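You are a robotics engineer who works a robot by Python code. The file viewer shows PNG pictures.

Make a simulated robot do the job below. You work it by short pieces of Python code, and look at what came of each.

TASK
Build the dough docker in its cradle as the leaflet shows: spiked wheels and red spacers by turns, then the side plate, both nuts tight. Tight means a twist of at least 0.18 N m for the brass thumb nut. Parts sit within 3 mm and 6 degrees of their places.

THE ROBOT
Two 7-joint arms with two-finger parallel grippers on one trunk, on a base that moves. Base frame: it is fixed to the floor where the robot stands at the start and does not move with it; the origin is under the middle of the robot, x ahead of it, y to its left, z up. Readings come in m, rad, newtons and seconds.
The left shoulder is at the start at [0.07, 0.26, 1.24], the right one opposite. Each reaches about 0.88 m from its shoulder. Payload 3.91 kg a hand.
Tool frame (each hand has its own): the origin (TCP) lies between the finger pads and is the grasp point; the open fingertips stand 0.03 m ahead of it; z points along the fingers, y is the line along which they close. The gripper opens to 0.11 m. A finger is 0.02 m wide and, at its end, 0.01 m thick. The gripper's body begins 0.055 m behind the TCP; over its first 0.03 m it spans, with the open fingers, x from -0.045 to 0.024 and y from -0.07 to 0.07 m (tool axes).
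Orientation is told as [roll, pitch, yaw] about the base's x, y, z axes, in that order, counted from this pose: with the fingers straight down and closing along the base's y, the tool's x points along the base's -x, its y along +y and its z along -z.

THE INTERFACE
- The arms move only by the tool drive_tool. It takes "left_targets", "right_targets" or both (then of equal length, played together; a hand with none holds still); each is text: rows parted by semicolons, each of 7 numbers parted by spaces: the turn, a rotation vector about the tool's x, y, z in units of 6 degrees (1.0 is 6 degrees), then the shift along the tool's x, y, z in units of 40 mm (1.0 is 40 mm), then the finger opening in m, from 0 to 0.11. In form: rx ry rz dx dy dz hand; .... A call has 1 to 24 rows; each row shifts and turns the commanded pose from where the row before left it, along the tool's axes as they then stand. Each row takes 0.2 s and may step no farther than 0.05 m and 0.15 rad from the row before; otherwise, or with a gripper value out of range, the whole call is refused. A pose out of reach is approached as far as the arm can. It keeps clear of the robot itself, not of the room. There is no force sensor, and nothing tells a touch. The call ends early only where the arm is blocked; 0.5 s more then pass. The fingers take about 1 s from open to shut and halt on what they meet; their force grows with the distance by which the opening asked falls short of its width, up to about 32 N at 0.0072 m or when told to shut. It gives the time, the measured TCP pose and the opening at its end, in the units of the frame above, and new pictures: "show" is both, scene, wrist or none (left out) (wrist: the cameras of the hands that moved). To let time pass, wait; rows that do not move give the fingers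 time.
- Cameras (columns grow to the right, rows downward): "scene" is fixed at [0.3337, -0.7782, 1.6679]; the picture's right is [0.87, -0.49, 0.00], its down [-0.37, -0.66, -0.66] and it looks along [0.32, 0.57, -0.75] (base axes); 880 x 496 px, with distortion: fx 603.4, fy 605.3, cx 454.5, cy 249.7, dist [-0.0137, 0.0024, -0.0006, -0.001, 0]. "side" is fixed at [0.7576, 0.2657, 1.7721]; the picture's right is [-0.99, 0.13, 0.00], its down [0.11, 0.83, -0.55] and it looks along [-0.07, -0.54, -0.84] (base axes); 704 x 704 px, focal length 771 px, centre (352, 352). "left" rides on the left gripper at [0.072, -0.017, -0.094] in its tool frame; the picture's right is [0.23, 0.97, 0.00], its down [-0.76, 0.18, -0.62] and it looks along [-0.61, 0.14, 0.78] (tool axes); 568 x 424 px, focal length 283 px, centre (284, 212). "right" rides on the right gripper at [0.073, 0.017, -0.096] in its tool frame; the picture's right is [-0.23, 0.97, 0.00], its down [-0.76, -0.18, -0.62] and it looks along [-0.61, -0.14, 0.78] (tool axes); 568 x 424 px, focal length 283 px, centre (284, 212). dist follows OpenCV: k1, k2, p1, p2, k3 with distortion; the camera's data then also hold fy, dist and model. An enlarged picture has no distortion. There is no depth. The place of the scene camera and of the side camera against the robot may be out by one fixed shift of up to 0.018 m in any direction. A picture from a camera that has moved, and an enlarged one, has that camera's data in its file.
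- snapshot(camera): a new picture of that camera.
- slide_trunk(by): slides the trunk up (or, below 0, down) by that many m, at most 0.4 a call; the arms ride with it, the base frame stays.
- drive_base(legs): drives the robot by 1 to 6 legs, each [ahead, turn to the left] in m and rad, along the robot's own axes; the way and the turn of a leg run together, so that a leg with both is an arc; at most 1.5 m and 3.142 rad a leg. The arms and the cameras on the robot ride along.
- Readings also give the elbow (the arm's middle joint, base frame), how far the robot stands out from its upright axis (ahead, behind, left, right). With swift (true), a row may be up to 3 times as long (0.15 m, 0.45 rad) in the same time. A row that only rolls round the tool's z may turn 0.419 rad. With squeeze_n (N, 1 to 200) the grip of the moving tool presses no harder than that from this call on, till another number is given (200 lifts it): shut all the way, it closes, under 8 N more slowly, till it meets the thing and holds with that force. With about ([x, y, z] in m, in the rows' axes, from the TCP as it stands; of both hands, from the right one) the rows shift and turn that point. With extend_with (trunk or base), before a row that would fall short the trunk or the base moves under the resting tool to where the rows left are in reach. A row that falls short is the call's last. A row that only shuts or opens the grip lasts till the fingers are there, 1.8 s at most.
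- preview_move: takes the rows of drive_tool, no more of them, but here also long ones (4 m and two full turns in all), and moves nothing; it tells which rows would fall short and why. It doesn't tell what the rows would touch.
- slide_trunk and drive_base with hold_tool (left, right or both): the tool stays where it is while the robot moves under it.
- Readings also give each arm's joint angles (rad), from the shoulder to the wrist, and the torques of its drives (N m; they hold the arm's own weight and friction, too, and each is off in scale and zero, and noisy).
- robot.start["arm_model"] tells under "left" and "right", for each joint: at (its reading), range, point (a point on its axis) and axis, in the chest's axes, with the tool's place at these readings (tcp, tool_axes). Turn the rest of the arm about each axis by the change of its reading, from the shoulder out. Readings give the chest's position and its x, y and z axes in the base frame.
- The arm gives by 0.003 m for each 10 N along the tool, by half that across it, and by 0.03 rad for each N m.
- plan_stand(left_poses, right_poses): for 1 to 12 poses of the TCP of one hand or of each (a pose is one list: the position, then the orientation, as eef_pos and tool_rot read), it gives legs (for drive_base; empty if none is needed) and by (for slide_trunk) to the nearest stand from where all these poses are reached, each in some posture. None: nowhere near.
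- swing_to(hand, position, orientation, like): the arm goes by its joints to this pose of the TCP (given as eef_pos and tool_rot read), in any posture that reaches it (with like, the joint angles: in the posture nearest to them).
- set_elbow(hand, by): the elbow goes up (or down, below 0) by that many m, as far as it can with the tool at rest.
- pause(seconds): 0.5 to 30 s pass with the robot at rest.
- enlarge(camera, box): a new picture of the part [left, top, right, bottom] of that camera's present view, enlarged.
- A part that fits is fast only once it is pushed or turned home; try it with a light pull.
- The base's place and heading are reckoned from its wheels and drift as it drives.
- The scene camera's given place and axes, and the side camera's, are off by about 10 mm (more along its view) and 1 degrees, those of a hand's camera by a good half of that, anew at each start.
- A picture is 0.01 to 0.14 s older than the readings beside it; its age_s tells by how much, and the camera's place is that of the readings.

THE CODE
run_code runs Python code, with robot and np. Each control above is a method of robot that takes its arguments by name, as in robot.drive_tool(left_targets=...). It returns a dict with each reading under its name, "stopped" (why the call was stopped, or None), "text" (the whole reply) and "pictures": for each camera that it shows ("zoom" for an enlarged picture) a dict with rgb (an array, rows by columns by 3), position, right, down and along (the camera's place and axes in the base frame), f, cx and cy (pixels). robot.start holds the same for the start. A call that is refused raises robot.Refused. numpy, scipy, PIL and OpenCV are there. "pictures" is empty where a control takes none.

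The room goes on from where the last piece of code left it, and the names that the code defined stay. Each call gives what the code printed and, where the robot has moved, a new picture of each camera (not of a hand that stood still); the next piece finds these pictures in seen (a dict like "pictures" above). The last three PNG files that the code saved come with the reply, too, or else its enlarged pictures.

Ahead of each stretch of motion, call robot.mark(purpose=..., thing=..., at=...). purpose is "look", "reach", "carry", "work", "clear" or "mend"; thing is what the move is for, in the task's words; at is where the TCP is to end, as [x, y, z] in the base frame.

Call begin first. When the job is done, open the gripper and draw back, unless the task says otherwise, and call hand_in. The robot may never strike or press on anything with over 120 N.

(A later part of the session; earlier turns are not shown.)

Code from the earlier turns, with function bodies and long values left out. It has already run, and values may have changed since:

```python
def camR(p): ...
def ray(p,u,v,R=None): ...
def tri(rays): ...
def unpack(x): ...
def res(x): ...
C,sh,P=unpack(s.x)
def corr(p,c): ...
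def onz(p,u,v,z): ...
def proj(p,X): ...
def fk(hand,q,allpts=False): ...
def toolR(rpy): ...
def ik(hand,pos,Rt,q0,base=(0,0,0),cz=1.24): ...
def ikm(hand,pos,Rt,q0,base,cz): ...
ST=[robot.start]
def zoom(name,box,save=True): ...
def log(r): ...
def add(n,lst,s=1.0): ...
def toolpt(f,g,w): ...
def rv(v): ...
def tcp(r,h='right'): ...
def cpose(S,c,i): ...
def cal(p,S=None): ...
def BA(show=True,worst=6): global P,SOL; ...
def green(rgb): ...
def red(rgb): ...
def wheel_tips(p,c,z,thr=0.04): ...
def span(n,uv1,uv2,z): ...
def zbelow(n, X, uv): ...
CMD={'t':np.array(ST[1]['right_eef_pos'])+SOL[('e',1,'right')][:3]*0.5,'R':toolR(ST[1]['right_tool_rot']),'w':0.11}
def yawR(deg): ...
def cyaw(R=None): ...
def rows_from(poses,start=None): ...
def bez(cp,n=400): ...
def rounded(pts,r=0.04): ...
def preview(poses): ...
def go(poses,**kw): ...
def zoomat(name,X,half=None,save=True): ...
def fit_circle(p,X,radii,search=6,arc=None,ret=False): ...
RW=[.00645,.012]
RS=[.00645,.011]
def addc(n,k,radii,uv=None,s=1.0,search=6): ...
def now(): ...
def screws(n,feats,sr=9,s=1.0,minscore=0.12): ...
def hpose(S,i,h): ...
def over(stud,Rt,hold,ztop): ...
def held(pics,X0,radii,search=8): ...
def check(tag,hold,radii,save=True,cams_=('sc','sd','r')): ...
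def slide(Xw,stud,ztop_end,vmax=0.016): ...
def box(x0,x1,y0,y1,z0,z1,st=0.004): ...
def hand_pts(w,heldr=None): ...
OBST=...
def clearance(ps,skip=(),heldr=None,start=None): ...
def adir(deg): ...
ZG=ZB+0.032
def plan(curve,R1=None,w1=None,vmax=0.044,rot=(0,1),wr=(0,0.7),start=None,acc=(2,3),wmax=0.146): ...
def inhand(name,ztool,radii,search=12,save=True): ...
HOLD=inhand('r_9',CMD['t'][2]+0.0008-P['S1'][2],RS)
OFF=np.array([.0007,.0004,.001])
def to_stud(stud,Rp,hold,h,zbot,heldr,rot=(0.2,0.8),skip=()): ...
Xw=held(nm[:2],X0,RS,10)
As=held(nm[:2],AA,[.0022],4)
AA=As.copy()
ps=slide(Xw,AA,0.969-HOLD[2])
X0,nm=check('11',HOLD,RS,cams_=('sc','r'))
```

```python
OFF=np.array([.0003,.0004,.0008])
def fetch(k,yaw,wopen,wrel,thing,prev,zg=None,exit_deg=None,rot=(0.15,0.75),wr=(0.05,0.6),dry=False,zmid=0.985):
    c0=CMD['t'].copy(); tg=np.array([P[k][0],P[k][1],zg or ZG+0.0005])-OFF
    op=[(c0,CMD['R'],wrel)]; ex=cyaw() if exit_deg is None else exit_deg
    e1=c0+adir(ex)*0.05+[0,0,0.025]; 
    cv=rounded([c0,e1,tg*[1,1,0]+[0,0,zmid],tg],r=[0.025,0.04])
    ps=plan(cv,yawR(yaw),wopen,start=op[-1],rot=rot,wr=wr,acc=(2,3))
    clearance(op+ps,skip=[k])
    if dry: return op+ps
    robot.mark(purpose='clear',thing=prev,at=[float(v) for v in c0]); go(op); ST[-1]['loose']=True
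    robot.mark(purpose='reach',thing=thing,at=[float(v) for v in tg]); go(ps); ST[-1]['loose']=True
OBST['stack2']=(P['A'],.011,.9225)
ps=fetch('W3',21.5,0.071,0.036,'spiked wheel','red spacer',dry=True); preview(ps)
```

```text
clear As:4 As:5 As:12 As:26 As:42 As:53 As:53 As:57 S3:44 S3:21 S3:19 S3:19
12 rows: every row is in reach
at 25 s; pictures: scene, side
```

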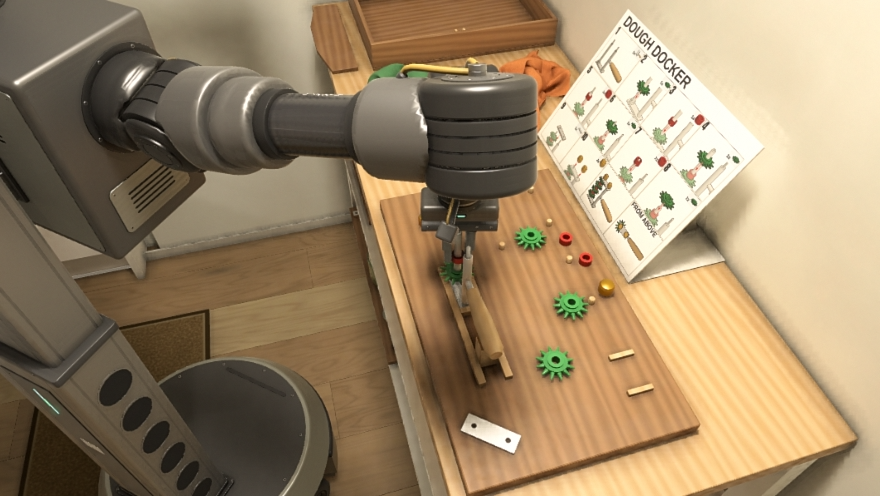

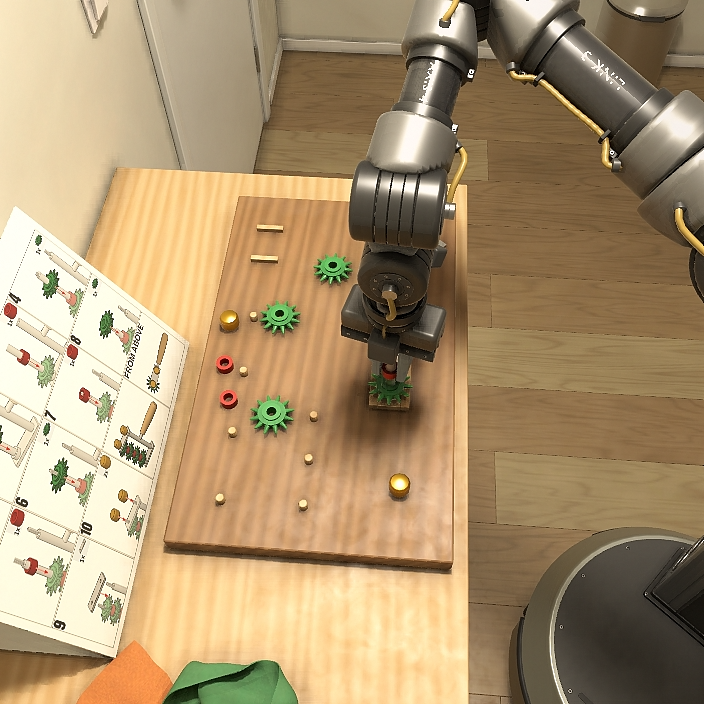

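```python
fetch('W3',21.5,0.071,0.036,'spiked wheel','red spacer')
def where(name,k,radii):
    """part's top centre in the tool frame, with its depth from the ring sizes"""
    t,R=now(); zoomat(name,P[k],100); X,uv,rad,e,m=fit_circle(name,P[k],radii,16); X,uv,rad,e,m=fit_circle(name,X,radii,5)
    h=(X-t)@R; print('part in tool mm',h*1000,'radii',rad*1000,round(e,3),m,'cmd depth',(CMD['t'][2]-P[k][2])*1000); return h
h=where('r_13','W3',RW); zoomat('sc_13',AA+[0,0,-0.06])
```

```text
clear As:4 As:5 As:12 As:26 As:42 As:53 As:53 As:57 S3:44 S3:21 S3:19 S3:19
stop 12 t 25.4 stopped None pos [0.6619, -0.2243, 0.9667] rot [ 0.    0.23 62.97] w 0.0359 
 q [0.286, 1.888, -0.672, 2.328, -1.101, -0.021, 1.728] tq [3.14, 24.69, 5.26, 0.38, 0.0, -0.08, -0.02] chest [0.1423, 0.0468, 1.2397]
 err mm [0.6 0.1 0.4] by cam [ 0.2 -0.8  0.9] deg [-0.2   0.1  -0.03]
stop 13 t 28.2 stopped None pos [0.8155, -0.2072, 0.9187] rot [-0.06  0.11 21.6 ] w 0.0706 
 q [-0.766, 1.915, 0.185, 1.709, -0.941, 0.164, 2.204] tq [9.15, 20.01, 5.36, -0.84, -0.08, -0.09, -0.08] chest [0.1418, 0.0463, 1.2397]
 err mm [-0.4  1.3  3.2] by cam [-2.7  1.5  2.6] deg [-0.1   0.09  0.1 ]
part in tool mm [-0.7198 -0.5276 19.0749] radii [ 6.4468 12.2077] 0.042 240 cmd depth 15.899999999999913
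at 28 s; pictures: scene, right, side, r_13.png, sc_13.png
```

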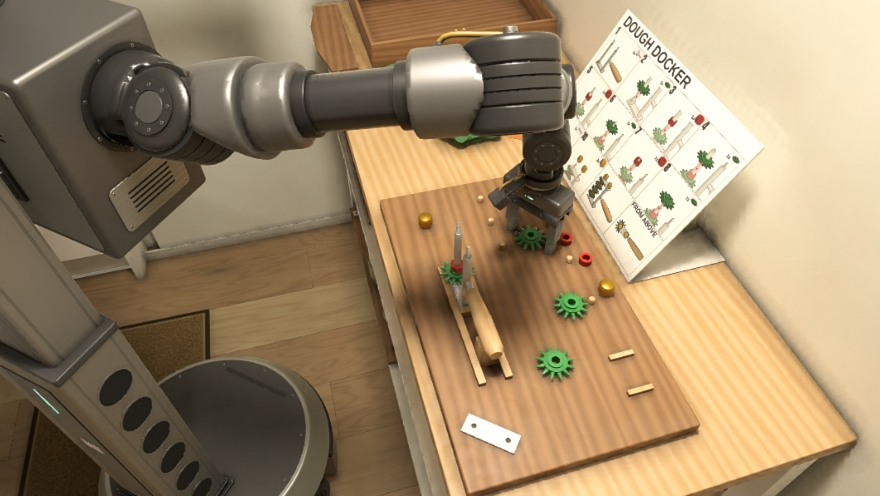

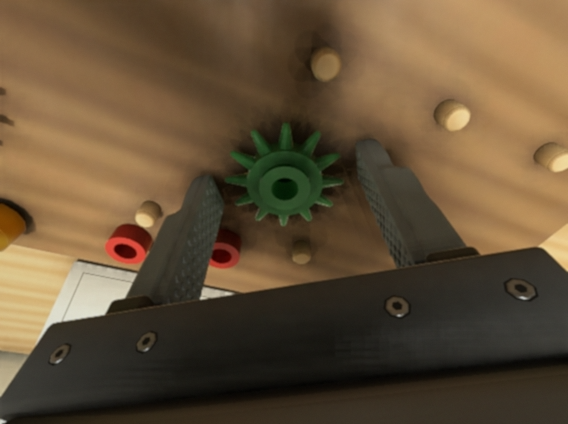

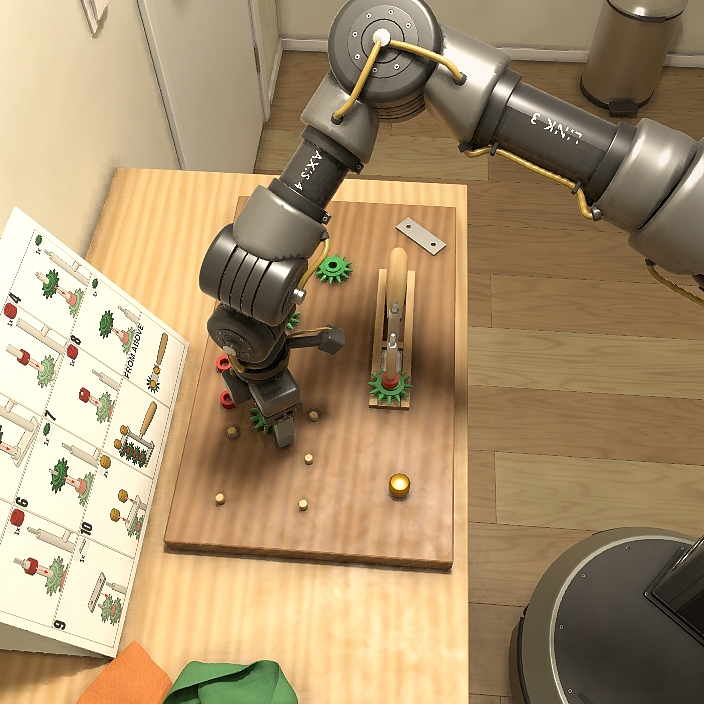

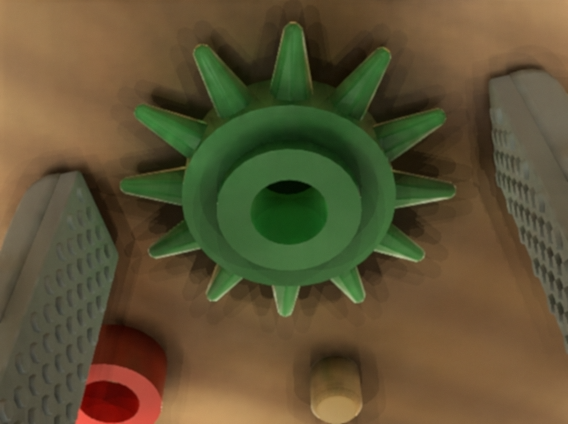

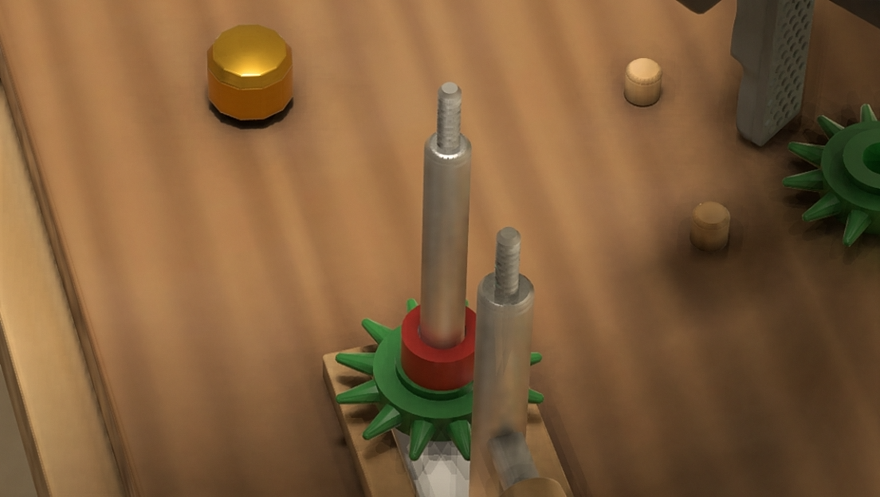

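```python
def studs(tag,which='A',save=False):
    X0={'A':AA,'B':BB}[which]
    zoomat('sc_'+tag+which,X0,None,save); zoomat('sd_'+tag+which,X0,None,save)
    X=held(['sc_'+tag+which,'sd_'+tag+which],X0,[.00205],6); print('stud',which,X,(X-P[which])*1000); return X
BB=P['B']+[0,0,.0003]
def inhand(name,z0,radii,rref,save=True):
    t,R=now(); zoomat(name,t+R@[0,0,z0],80,save); p=cal(name)
    X,uv,rad,e,m=fit_circle(p,t+R@[0,0,z0],radii,16); X,uv,rad,e,m=fit_circle(p,X,radii,4)
    X2=p['position']+(X-p['position'])*rref/rad[1]; h=(X2-t)@R
    print('in hand',h*1000,'for given depth',(X-t)@R*1000,rad*1000,round(e,3),m); return h
r=go([(CMD['t'],CMD['R'],0.050)]); ST[-1]['loose']=True
HOLD=inhand('r_14',0.017,RW,0.01204)
AA=studs('14')
```

```text
stop 14 t 29.0 stopped None pos [0.8152, -0.207, 0.9177] rot [-0.06  0.11 21.6 ] w 0.0553 
 q [-0.766, 1.915, 0.185, 1.71, -0.941, 0.162, 2.206] tq [8.02, 20.9, 5.27, -1.45, 0.16, -0.07, -0.09] chest [0.1419, 0.0463, 1.2397]
 err mm [-0.7  1.5  2.2] by cam [-1.5  1.3  0.6] deg [-0.1   0.09  0.1 ]
in hand [-0.3707 -0.0761 17.3032] for given depth [-0.1709 -0.0335 16.9997] [ 6.3662 12.0071] 0.038 240
   sc_14A [446.  249.2] [1.9762] 0.053 120
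   sd_14A [346.4 348.8] [1.9905] 0.039 120
   miss mm [np.float64(0.0), np.float64(0.0)]
stud A [ 0.6615 -0.2247  1.0175] [ 0.482  -0.5028  0.296 ]
at 29 s; pictures: scene, right, side, r_14.png
```

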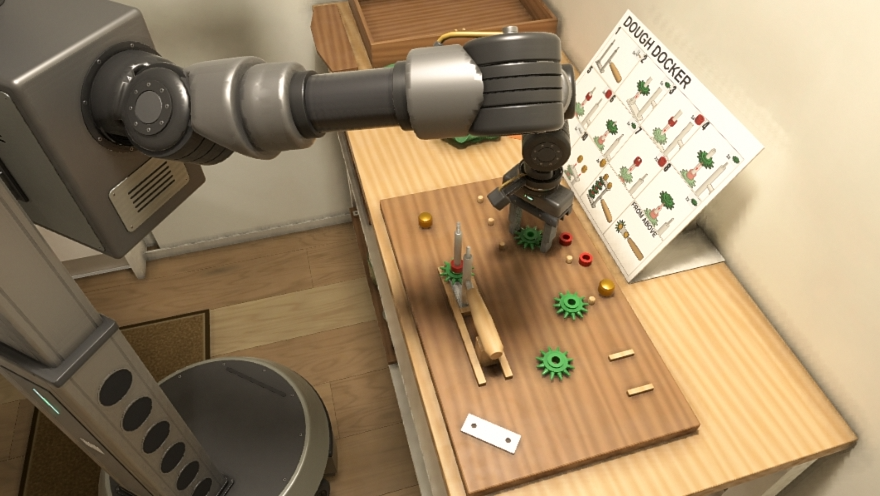

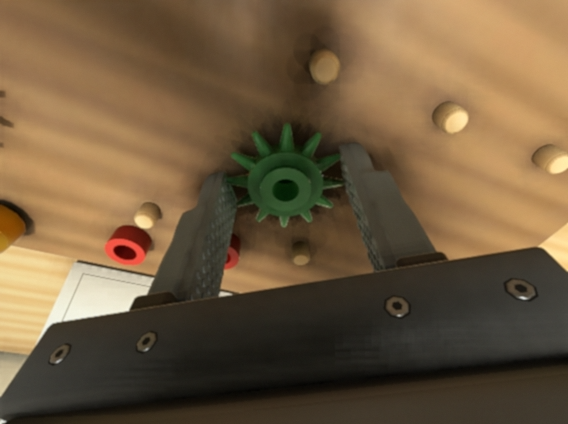

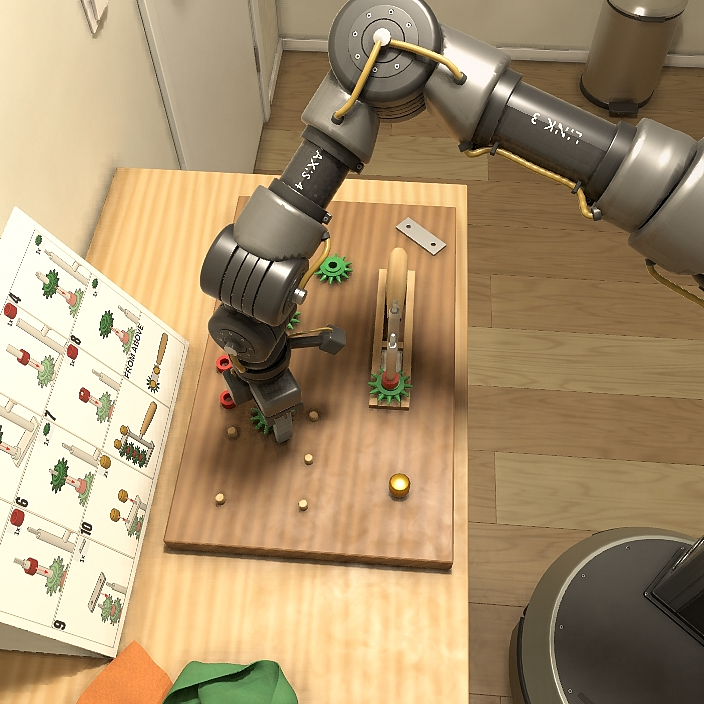

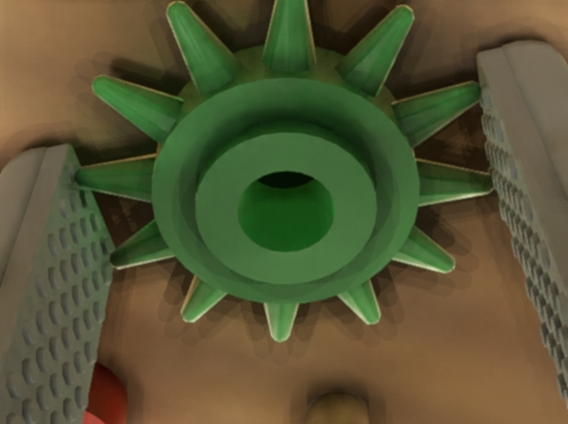

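```python
del OBST['W3']
OFF=np.array([.0,.0004,.001])
ps=to_stud(AA,yawR(63),HOLD,0.0158,1.001,0.0295); ps.append(ps[-1])
print([tuple(np.round((p_[0]-AA)*1000).astype(int).tolist()) for p_ in ps])
robot.mark(purpose='carry',thing='spiked wheel',at=[float(AA[0]),float(AA[1]),0.969])
r=go(ps); ST[-1]['loose']=True
def onstud(tag,radii):
    X0,nm=check(tag,HOLD,radii)
    Xw=held(nm[:2],X0,radii,10); As=held(nm[:2],AA,[.00205],4)
    print('part',Xw,'part-stud mm',(Xw-As)*1000,'stud moved',(As-AA)*1000,'actual-cmd',(Xw-CMD['R']@HOLD-CMD['t'])*1000); return Xw,As
Xw,As=onstud('15',RW)
```

```text
clear p3:18 p3:19 p3:40 p3:73 A:98 As:84 As:62 As:36 As:23 Bs:21 Bs:18
[(154, 16, -91), (153, 16, -65), (146, 15, -27), (141, 15, 3), (132, 14, 27), (115, 12, 45), (91, 9, 54), (59, 6, 56), (19, 1, 56), (0, -1, 46), (0, -1, 40), (0, -1, 35), (0, -1, 28), (0, -1, 21), (0, -1, 16), (0, -1, 16), (0, -1, 16)]
stop 15 t 32.5 stopped None pos [0.6602, -0.2245, 1.0344] rot [ 0.    0.11 63.25] w 0.0554 
 q [0.342, 2.033, -0.565, 2.37, -1.133, 0.171, 1.752] tq [2.62, 23.37, 5.68, -0.68, -0.03, -0.09, -0.05] chest [0.1418, 0.0463, 1.2392]
 err mm [-1.   0.9  1.3] by cam [-0.1 -1.1  0.8] deg [-0.1   0.05  0.25]
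   sc_15 [444.4 277. ] [ 6.3866 12.0154] 0.06 234
   sd_15 [341.6 376.3] [ 6.4287 11.999 ] 0.05 220
   miss mm [np.float64(0.07), np.float64(0.07)]
   sc_15 [442.7 276.4] [2.0721] 0.043 112
   sd_15 [343.3 378.9] [2.0039] 0.045 120
   miss mm [np.float64(0.04), np.float64(0.04)]
part [ 0.6617 -0.2253  1.0176] part-stud mm [ 0.2246 -0.5174  0.1626] stud moved [-0.0155 -0.0157 -0.0293] actual-cmd [ 0.2091 -0.1331  1.809 ]
at 33 s; pictures: scene, right, side, sc_15.png, sd_15.png, r_15.png
```

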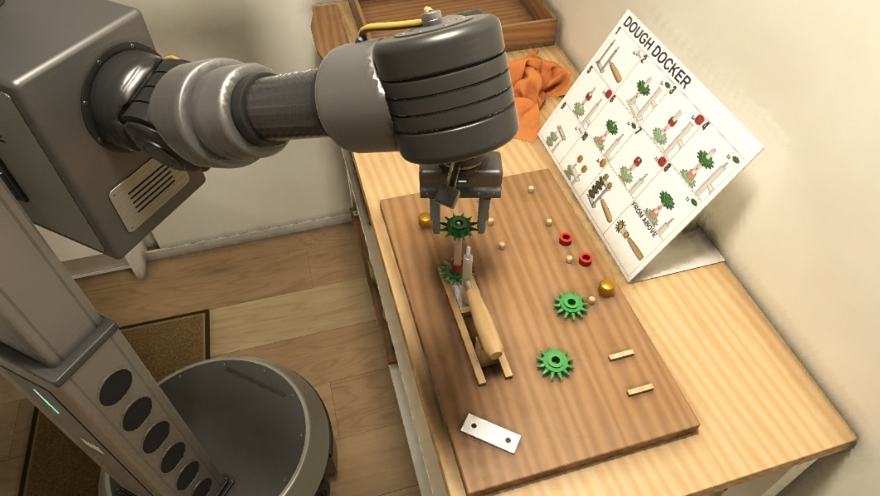

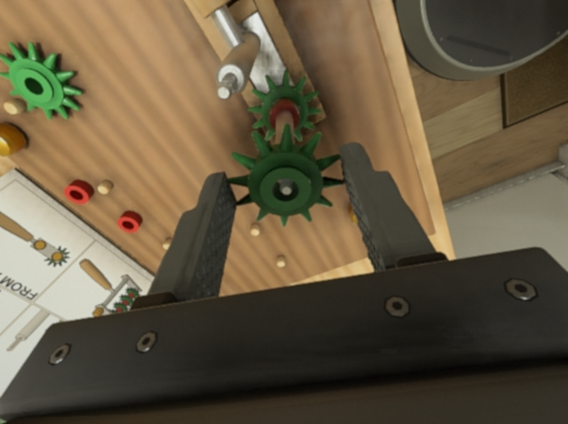

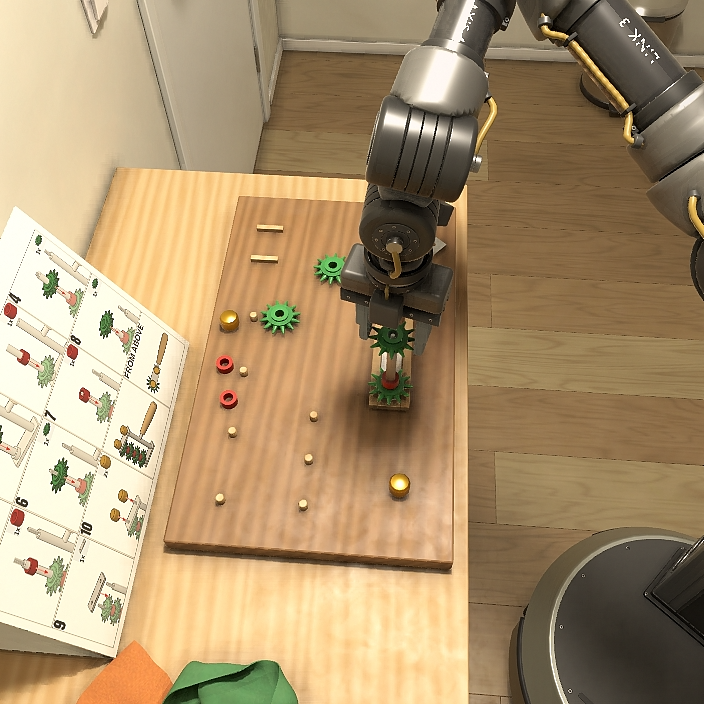

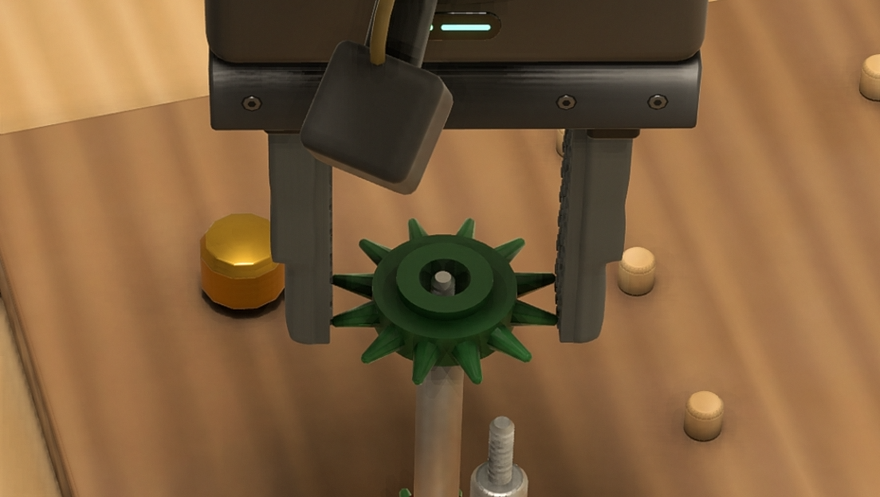

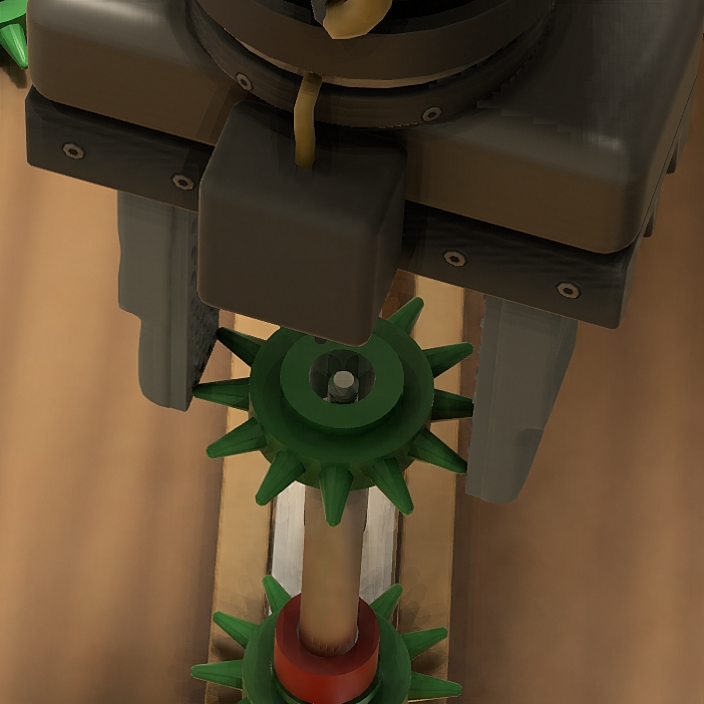

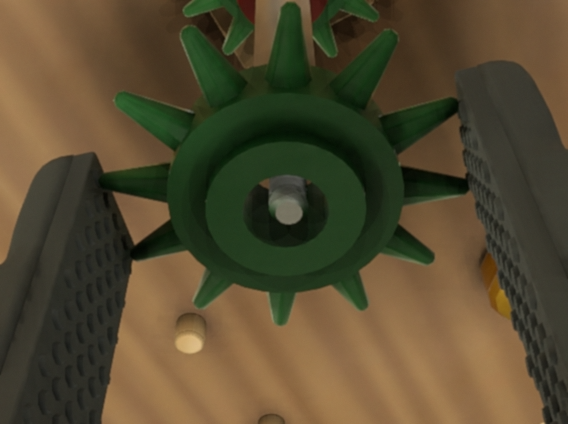

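```python
AA=As.copy()
r=go(slide(Xw,AA,0.970-HOLD[2])); ST[-1]['loose']=True
X0,nm=check('16',HOLD,RW,cams_=('sc',))
OBST['stack']=(P['A'],.0295,.938)
ps=fetch('S3',55,0.036,0.066,'red spacer','spiked wheel',dry=True,wr=(0.25,0.6),zg=ZG); preview(ps)
```

```text
stop 16 t 34.9 stopped None pos [0.6618, -0.2236, 0.9693] rot [-0.06  0.11 63.25] w 0.0554 
 q [0.293, 1.897, -0.679, 2.335, -1.093, -0.019, 1.724] tq [3.19, 24.93, 5.2, -0.16, -0.07, -0.12, -0.03] chest [0.142, 0.0462, 1.2392]
 err mm [0.8 1.3 1.1] by cam [-1.2  0.5  0.4] deg [-0.13  0.    0.25]
clear stack:0 stack:4 stack:10 stack:21 stack:30 stack:51 p3:64 S2:45 S2:24 S2:22 S2:22
11 rows: every row is in reach
at 35 s; pictures: scene, right, side, sc_16.png
```

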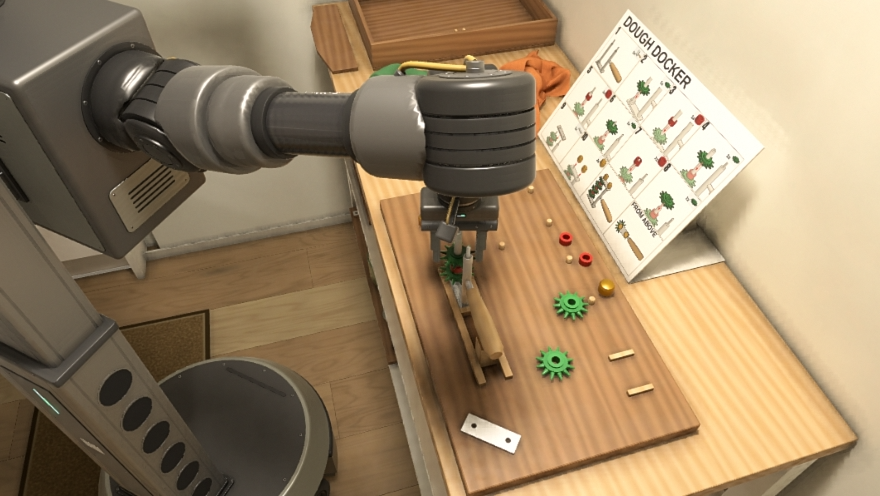

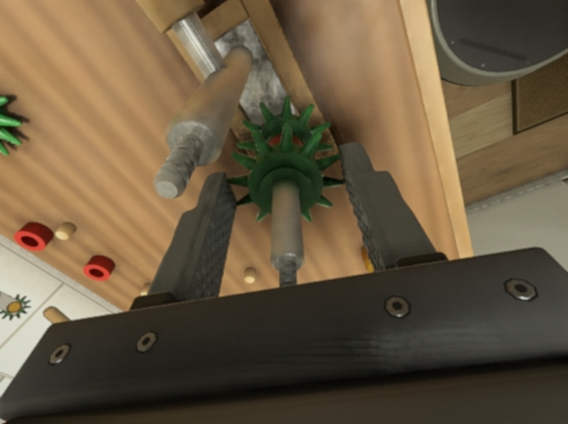

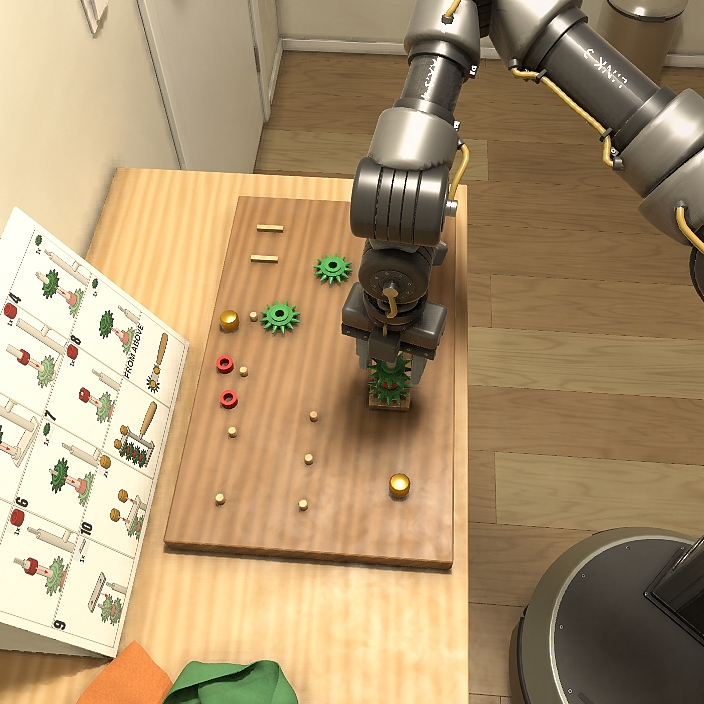

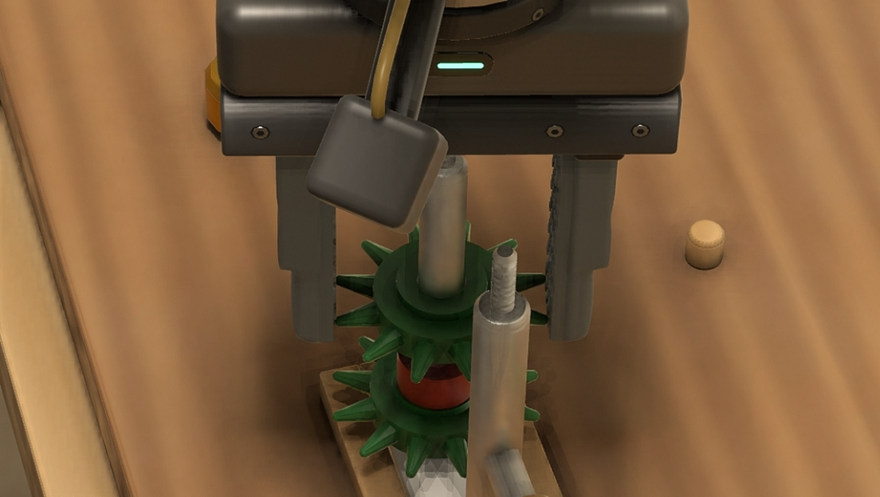

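```python
OFF=np.array([.0,.0005,.001])
fetch('S3',63,0.036,0.066,'red spacer','spiked wheel',wr=(0.25,0.6),zg=ZG)
h=where('r_18','S3',RS); zoomat('sc_18',AA+[0,0,-0.06])
```

```text
clear stack:0 stack:4 stack:10 stack:21 stack:29 stack:50 p3:64 S2:47 S2:27 S2:26 S2:26
stop 17 t 35.7 stopped None pos [0.6619, -0.2236, 0.9692] rot [ 0.    0.11 63.25] w 0.0653 
 q [0.291, 1.895, -0.679, 2.334, -1.093, -0.019, 1.724] tq [3.79, 25.58, 5.02, -0.17, -0.01, -0.03, -0.1] chest [0.1418, 0.0463, 1.2392]
 err mm [0.9 1.3 1. ] by cam [-1.1  0.5  0.3] deg [-0.1   0.05  0.25]
stop 18 t 38.4 stopped None pos [0.8715, -0.2382, 0.9167] rot [ 0.23  0.17 63.25] w 0.0354 
 q [-0.909, 2.002, 0.173, 1.428, -0.826, 0.361, 1.36] tq [10.33, 17.71, 4.55, -2.11, 0.0, -0.13, -0.08] chest [0.1408, 0.0482, 1.2412]
 err mm [1.1 0.6 1.9] by cam [0.7 0.7 1.6] deg [-0.05  0.28  0.25]
part in tool mm [-0.0321  1.4226 21.2215] radii [ 6.3737 11.1108] 0.029 237 cmd depth 19.339815549777594
at 38 s; pictures: scene, right, side, r_18.png, sc_18.png
```

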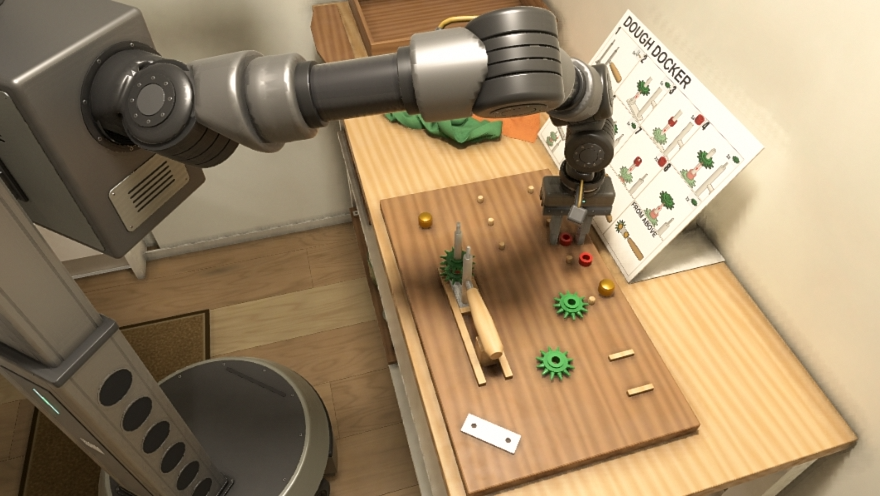

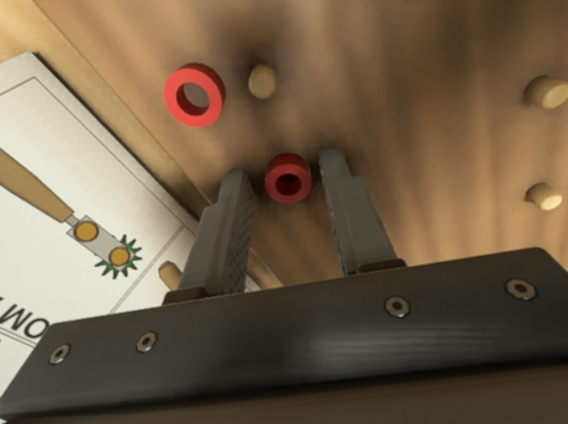

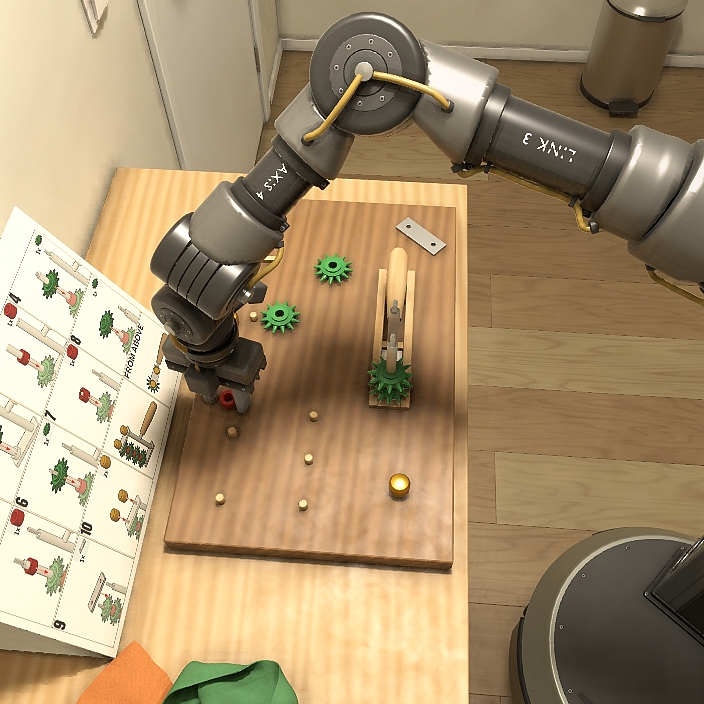

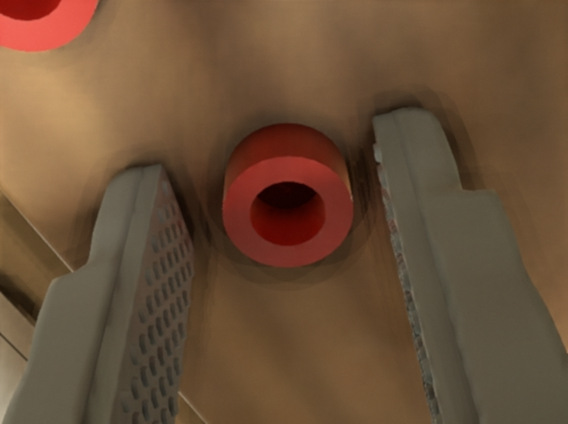

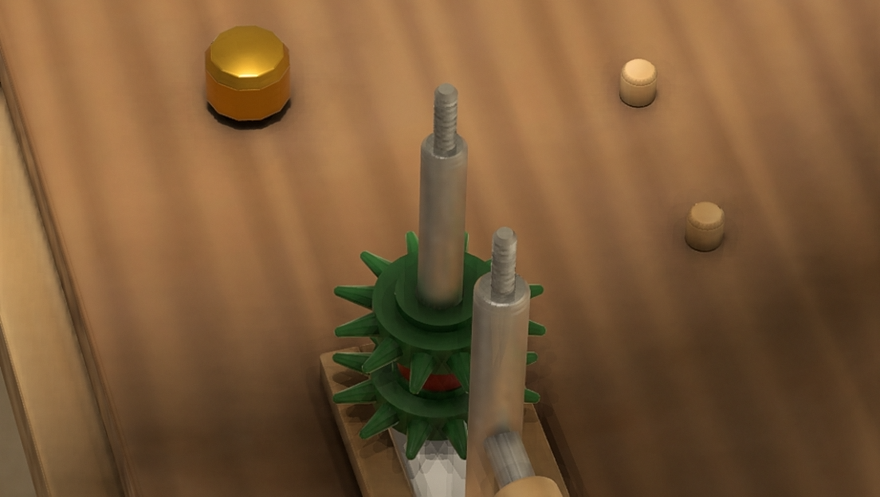

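```python
r=go([(CMD['t'],CMD['R'],0.017)]); ST[-1]['loose']=True
HOLD=inhand('r_19',0.0205,RS,0.01105)
A2=studs('19')
```

```text
stop 19 t 39.1 stopped None pos [0.8716, -0.2382, 0.9163] rot [-0.11  0.11 63.2 ] w 0.0209 
 q [-0.904, 1.998, 0.171, 1.436, -0.826, 0.349, 1.363] tq [9.38, 18.89, 4.22, -2.43, 0.08, -0.05, -0.09] chest [0.141, 0.0483, 1.2412]
 err mm [1.2 0.6 1.5] by cam [0.7 1.  1.4] deg [-0.15 -0.05  0.2 ]
in hand [ 0.3371 -0.1242 20.4175] for given depth [ 0.2842 -0.1356 20.5008] [ 6.3783 11.0581] 0.031 227
   sc_19A [439.6 249.6] [1.9861] 0.064 120
   sd_19A [352.7 351.4] [1.9603] 0.056 105
   miss mm [np.float64(0.02), np.float64(0.02)]
stud A [ 0.6614 -0.2248  1.0175] [ 0.3975 -0.5855  0.277 ]
at 39 s; pictures: scene, right, side, r_19.png
```

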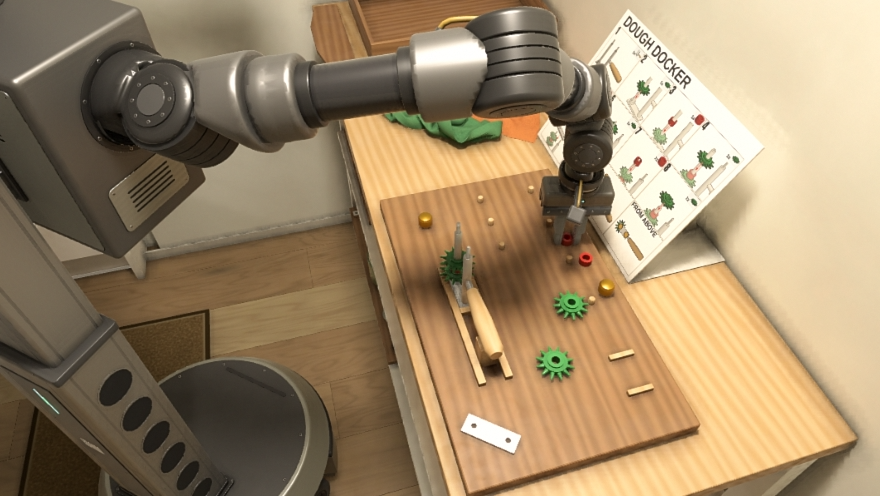

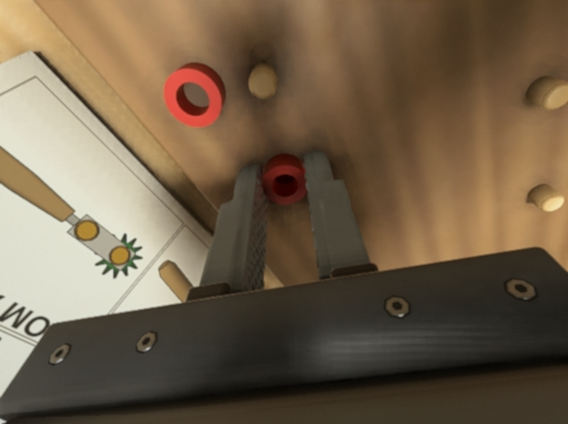

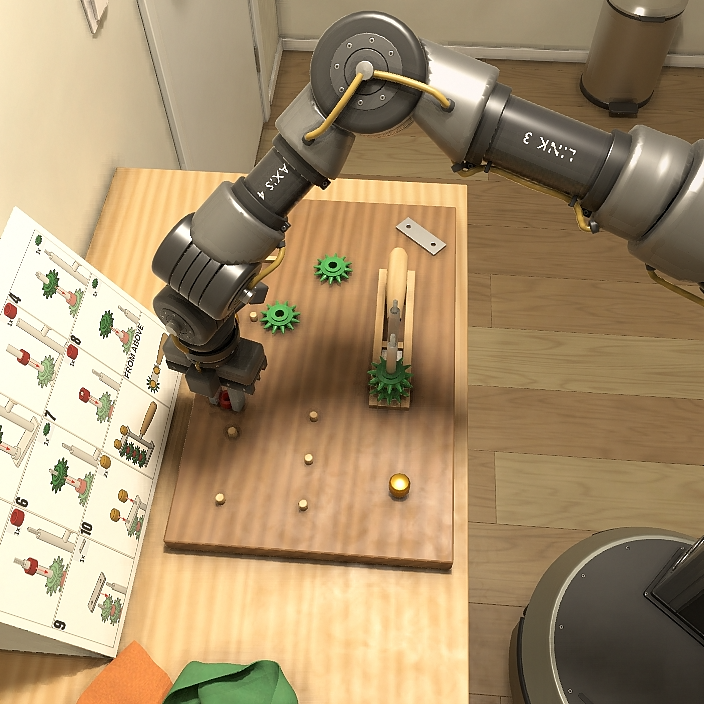

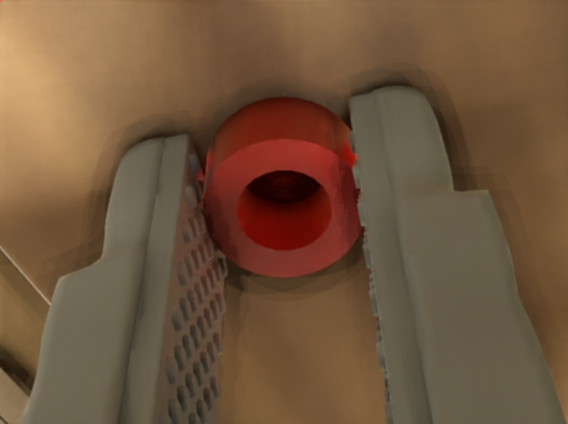

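```python
del OBST['S3']; AA=A2.copy()
OFF=np.array([.0,.0001,.0015])
ps=to_stud(AA,yawR(63),HOLD,0.0116,1.001,0.011); ps.append(ps[-1])
robot.mark(purpose='carry',thing='red spacer',at=[float(AA[0]),float(AA[1]),0.971])
r=go(ps); ST[-1]['loose']=True
Xw,As=onstud('20',RS)
```

```text
clear S2:26 S2:27 p2:45 p2:81 p2:117 As:84 As:46 As:23 As:14 As:9
stop 20 t 42.4 stopped None pos [0.6623, -0.2229, 1.0327] rot [ 0.11  0.06 63.14] w 0.0209 
 q [0.319, 2.037, -0.557, 2.37, -1.119, 0.169, 1.758] tq [2.61, 23.39, 5.23, -1.28, 0.08, -0.08, -0.06] chest [0.1412, 0.0475, 1.2389]
 err mm [0.9 1.7 1.2] by cam [-0.5  0.5  2.2] deg [0.   0.13 0.14]
   sc_20 [436.6 278.7] [ 6.3035 10.9421] 0.141 230
   sd_20 [357. 376.] [ 6.505  10.9805] 0.053 190
   miss mm [np.float64(0.05), np.float64(0.05)]
   sc_20 [439.7 267.4] [2.0687] 0.06 110
   sd_20 [355.3 360.6] [2.0106] 0.077 108
   miss mm [np.float64(0.04), np.float64(0.04)]
part [ 0.661  -0.2241  1.013 ] part-stud mm [-0.4087  0.657  -4.4794] stud moved [ 0.0675  0.0178 -0.0028] actual-cmd [-0.3412  0.7748  1.8745]
at 42 s; pictures: scene, right, side, sc_20.png, sd_20.png, r_20.png
```

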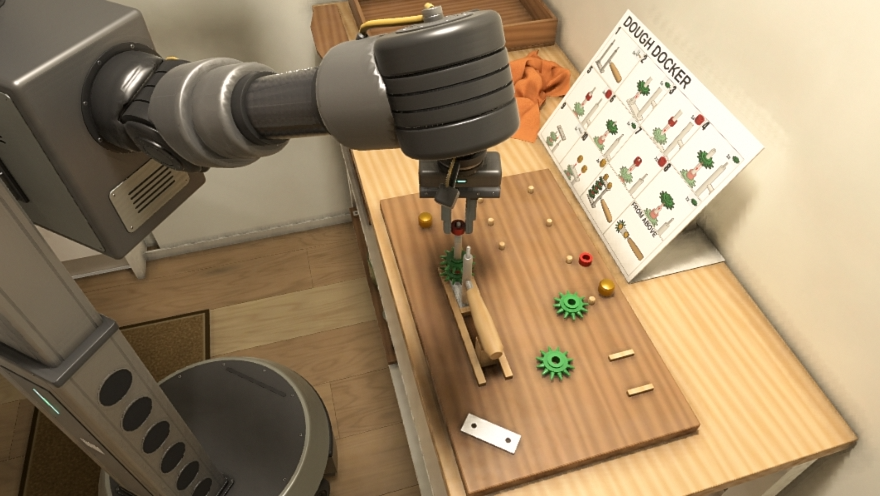

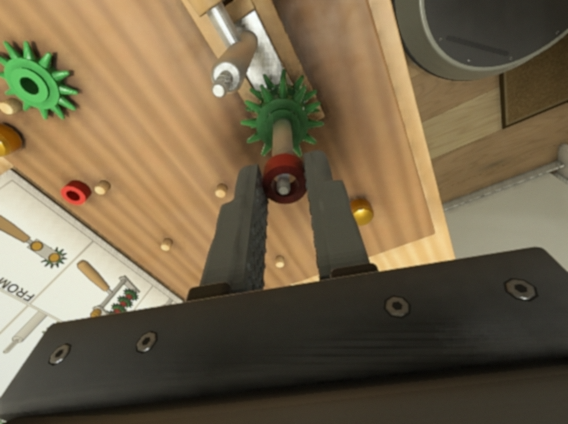

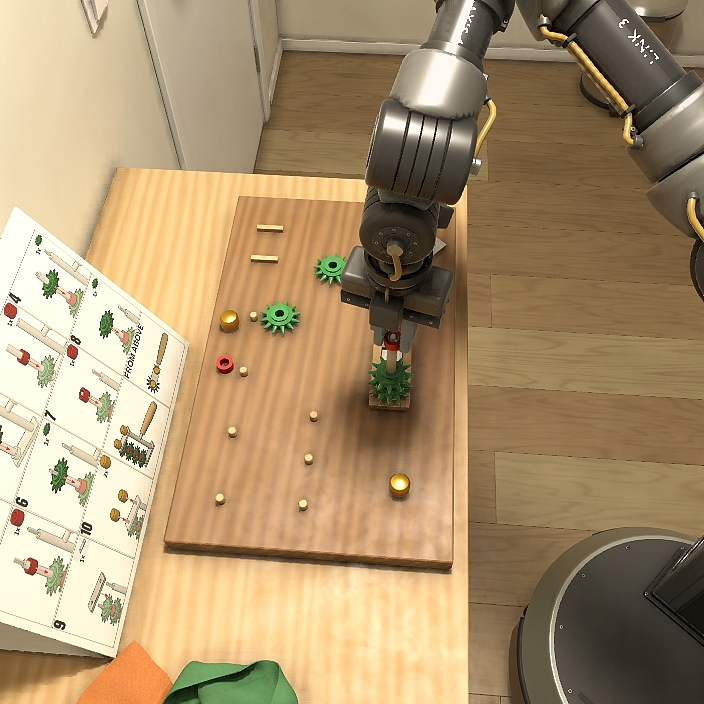

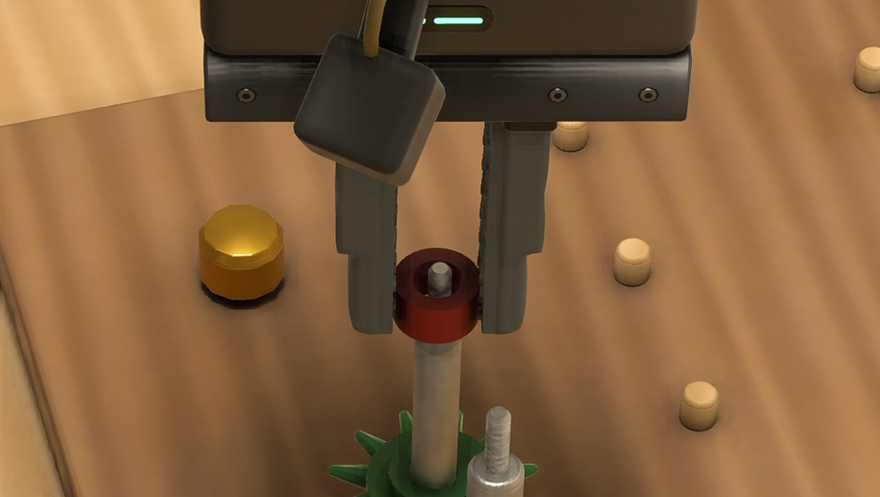

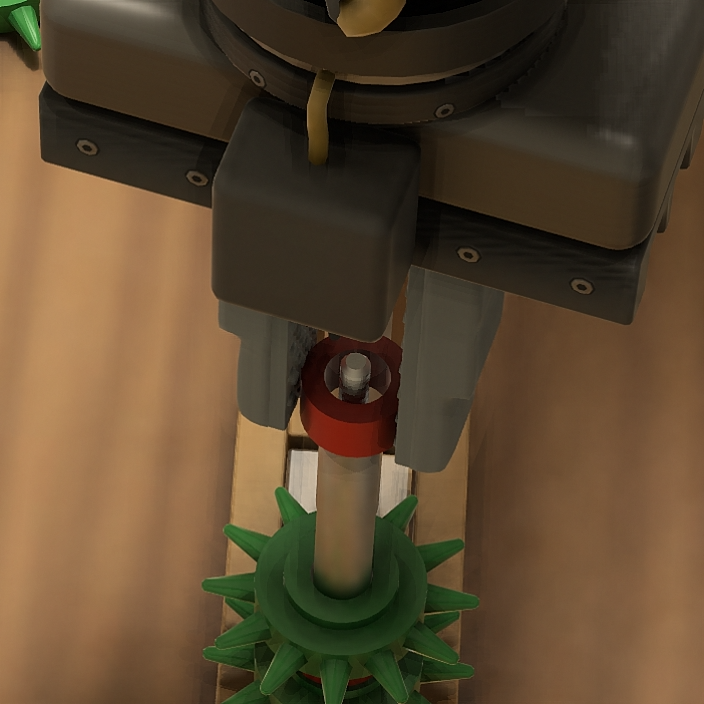

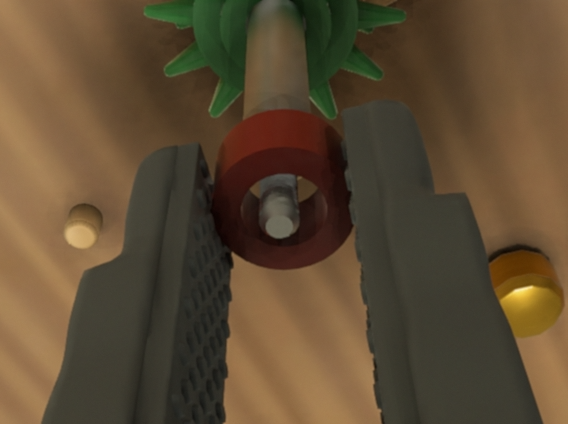

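```python
AA=As.copy()
Xs=held(['sc_18','sd_20'],[AA[0],AA[1],0.938],[.012],6); print('wheel 2 top',Xs)
r=go(slide(Xw*[1,1,1]+(As-Xw)*[0.2,0.2,0],AA,0.9525)); ST[-1]['loose']=True
X0,nm=check('21',HOLD,RS,cams_=('sc',))
OBST['stack2']=(P['A'],.011,.938)
ps=fetch('W2',19.7,0.071,0.036,'spiked wheel','red spacer',dry=True); preview(ps)
```

```text
sc_18 [439.8 290.9] [12.0257] 0.077 92
   sd_20 [341.  573.2] [11.9849] 0.042 100
   miss mm [np.float64(0.05), np.float64(0.05)]
wheel 2 top [ 0.6617 -0.2244  0.9397]
stop 21 t 44.6 stopped None pos [0.6628, -0.2255, 0.973] rot [ 0.11  0.06 63.14] w 0.0209 
 q [0.276, 1.909, -0.665, 2.334, -1.084, -0.005, 1.724] tq [3.46, 25.16, 5.26, -0.51, -0.16, -0.19, -0.04] chest [0.1413, 0.0476, 1.2389]
 err mm [ 1.1 -0.4  2. ] by cam [-0.5 -0.1  1.2] deg [0.   0.13 0.14]
clear stack:3 stack:5 stack:12 A:17 A:12 A:16 stack:27 stack:41 stack:64 p1:45 p1:25 p1:22 p1:22
13 rows: every row is in reach
at 45 s; pictures: scene, right, side, sc_21.png
```

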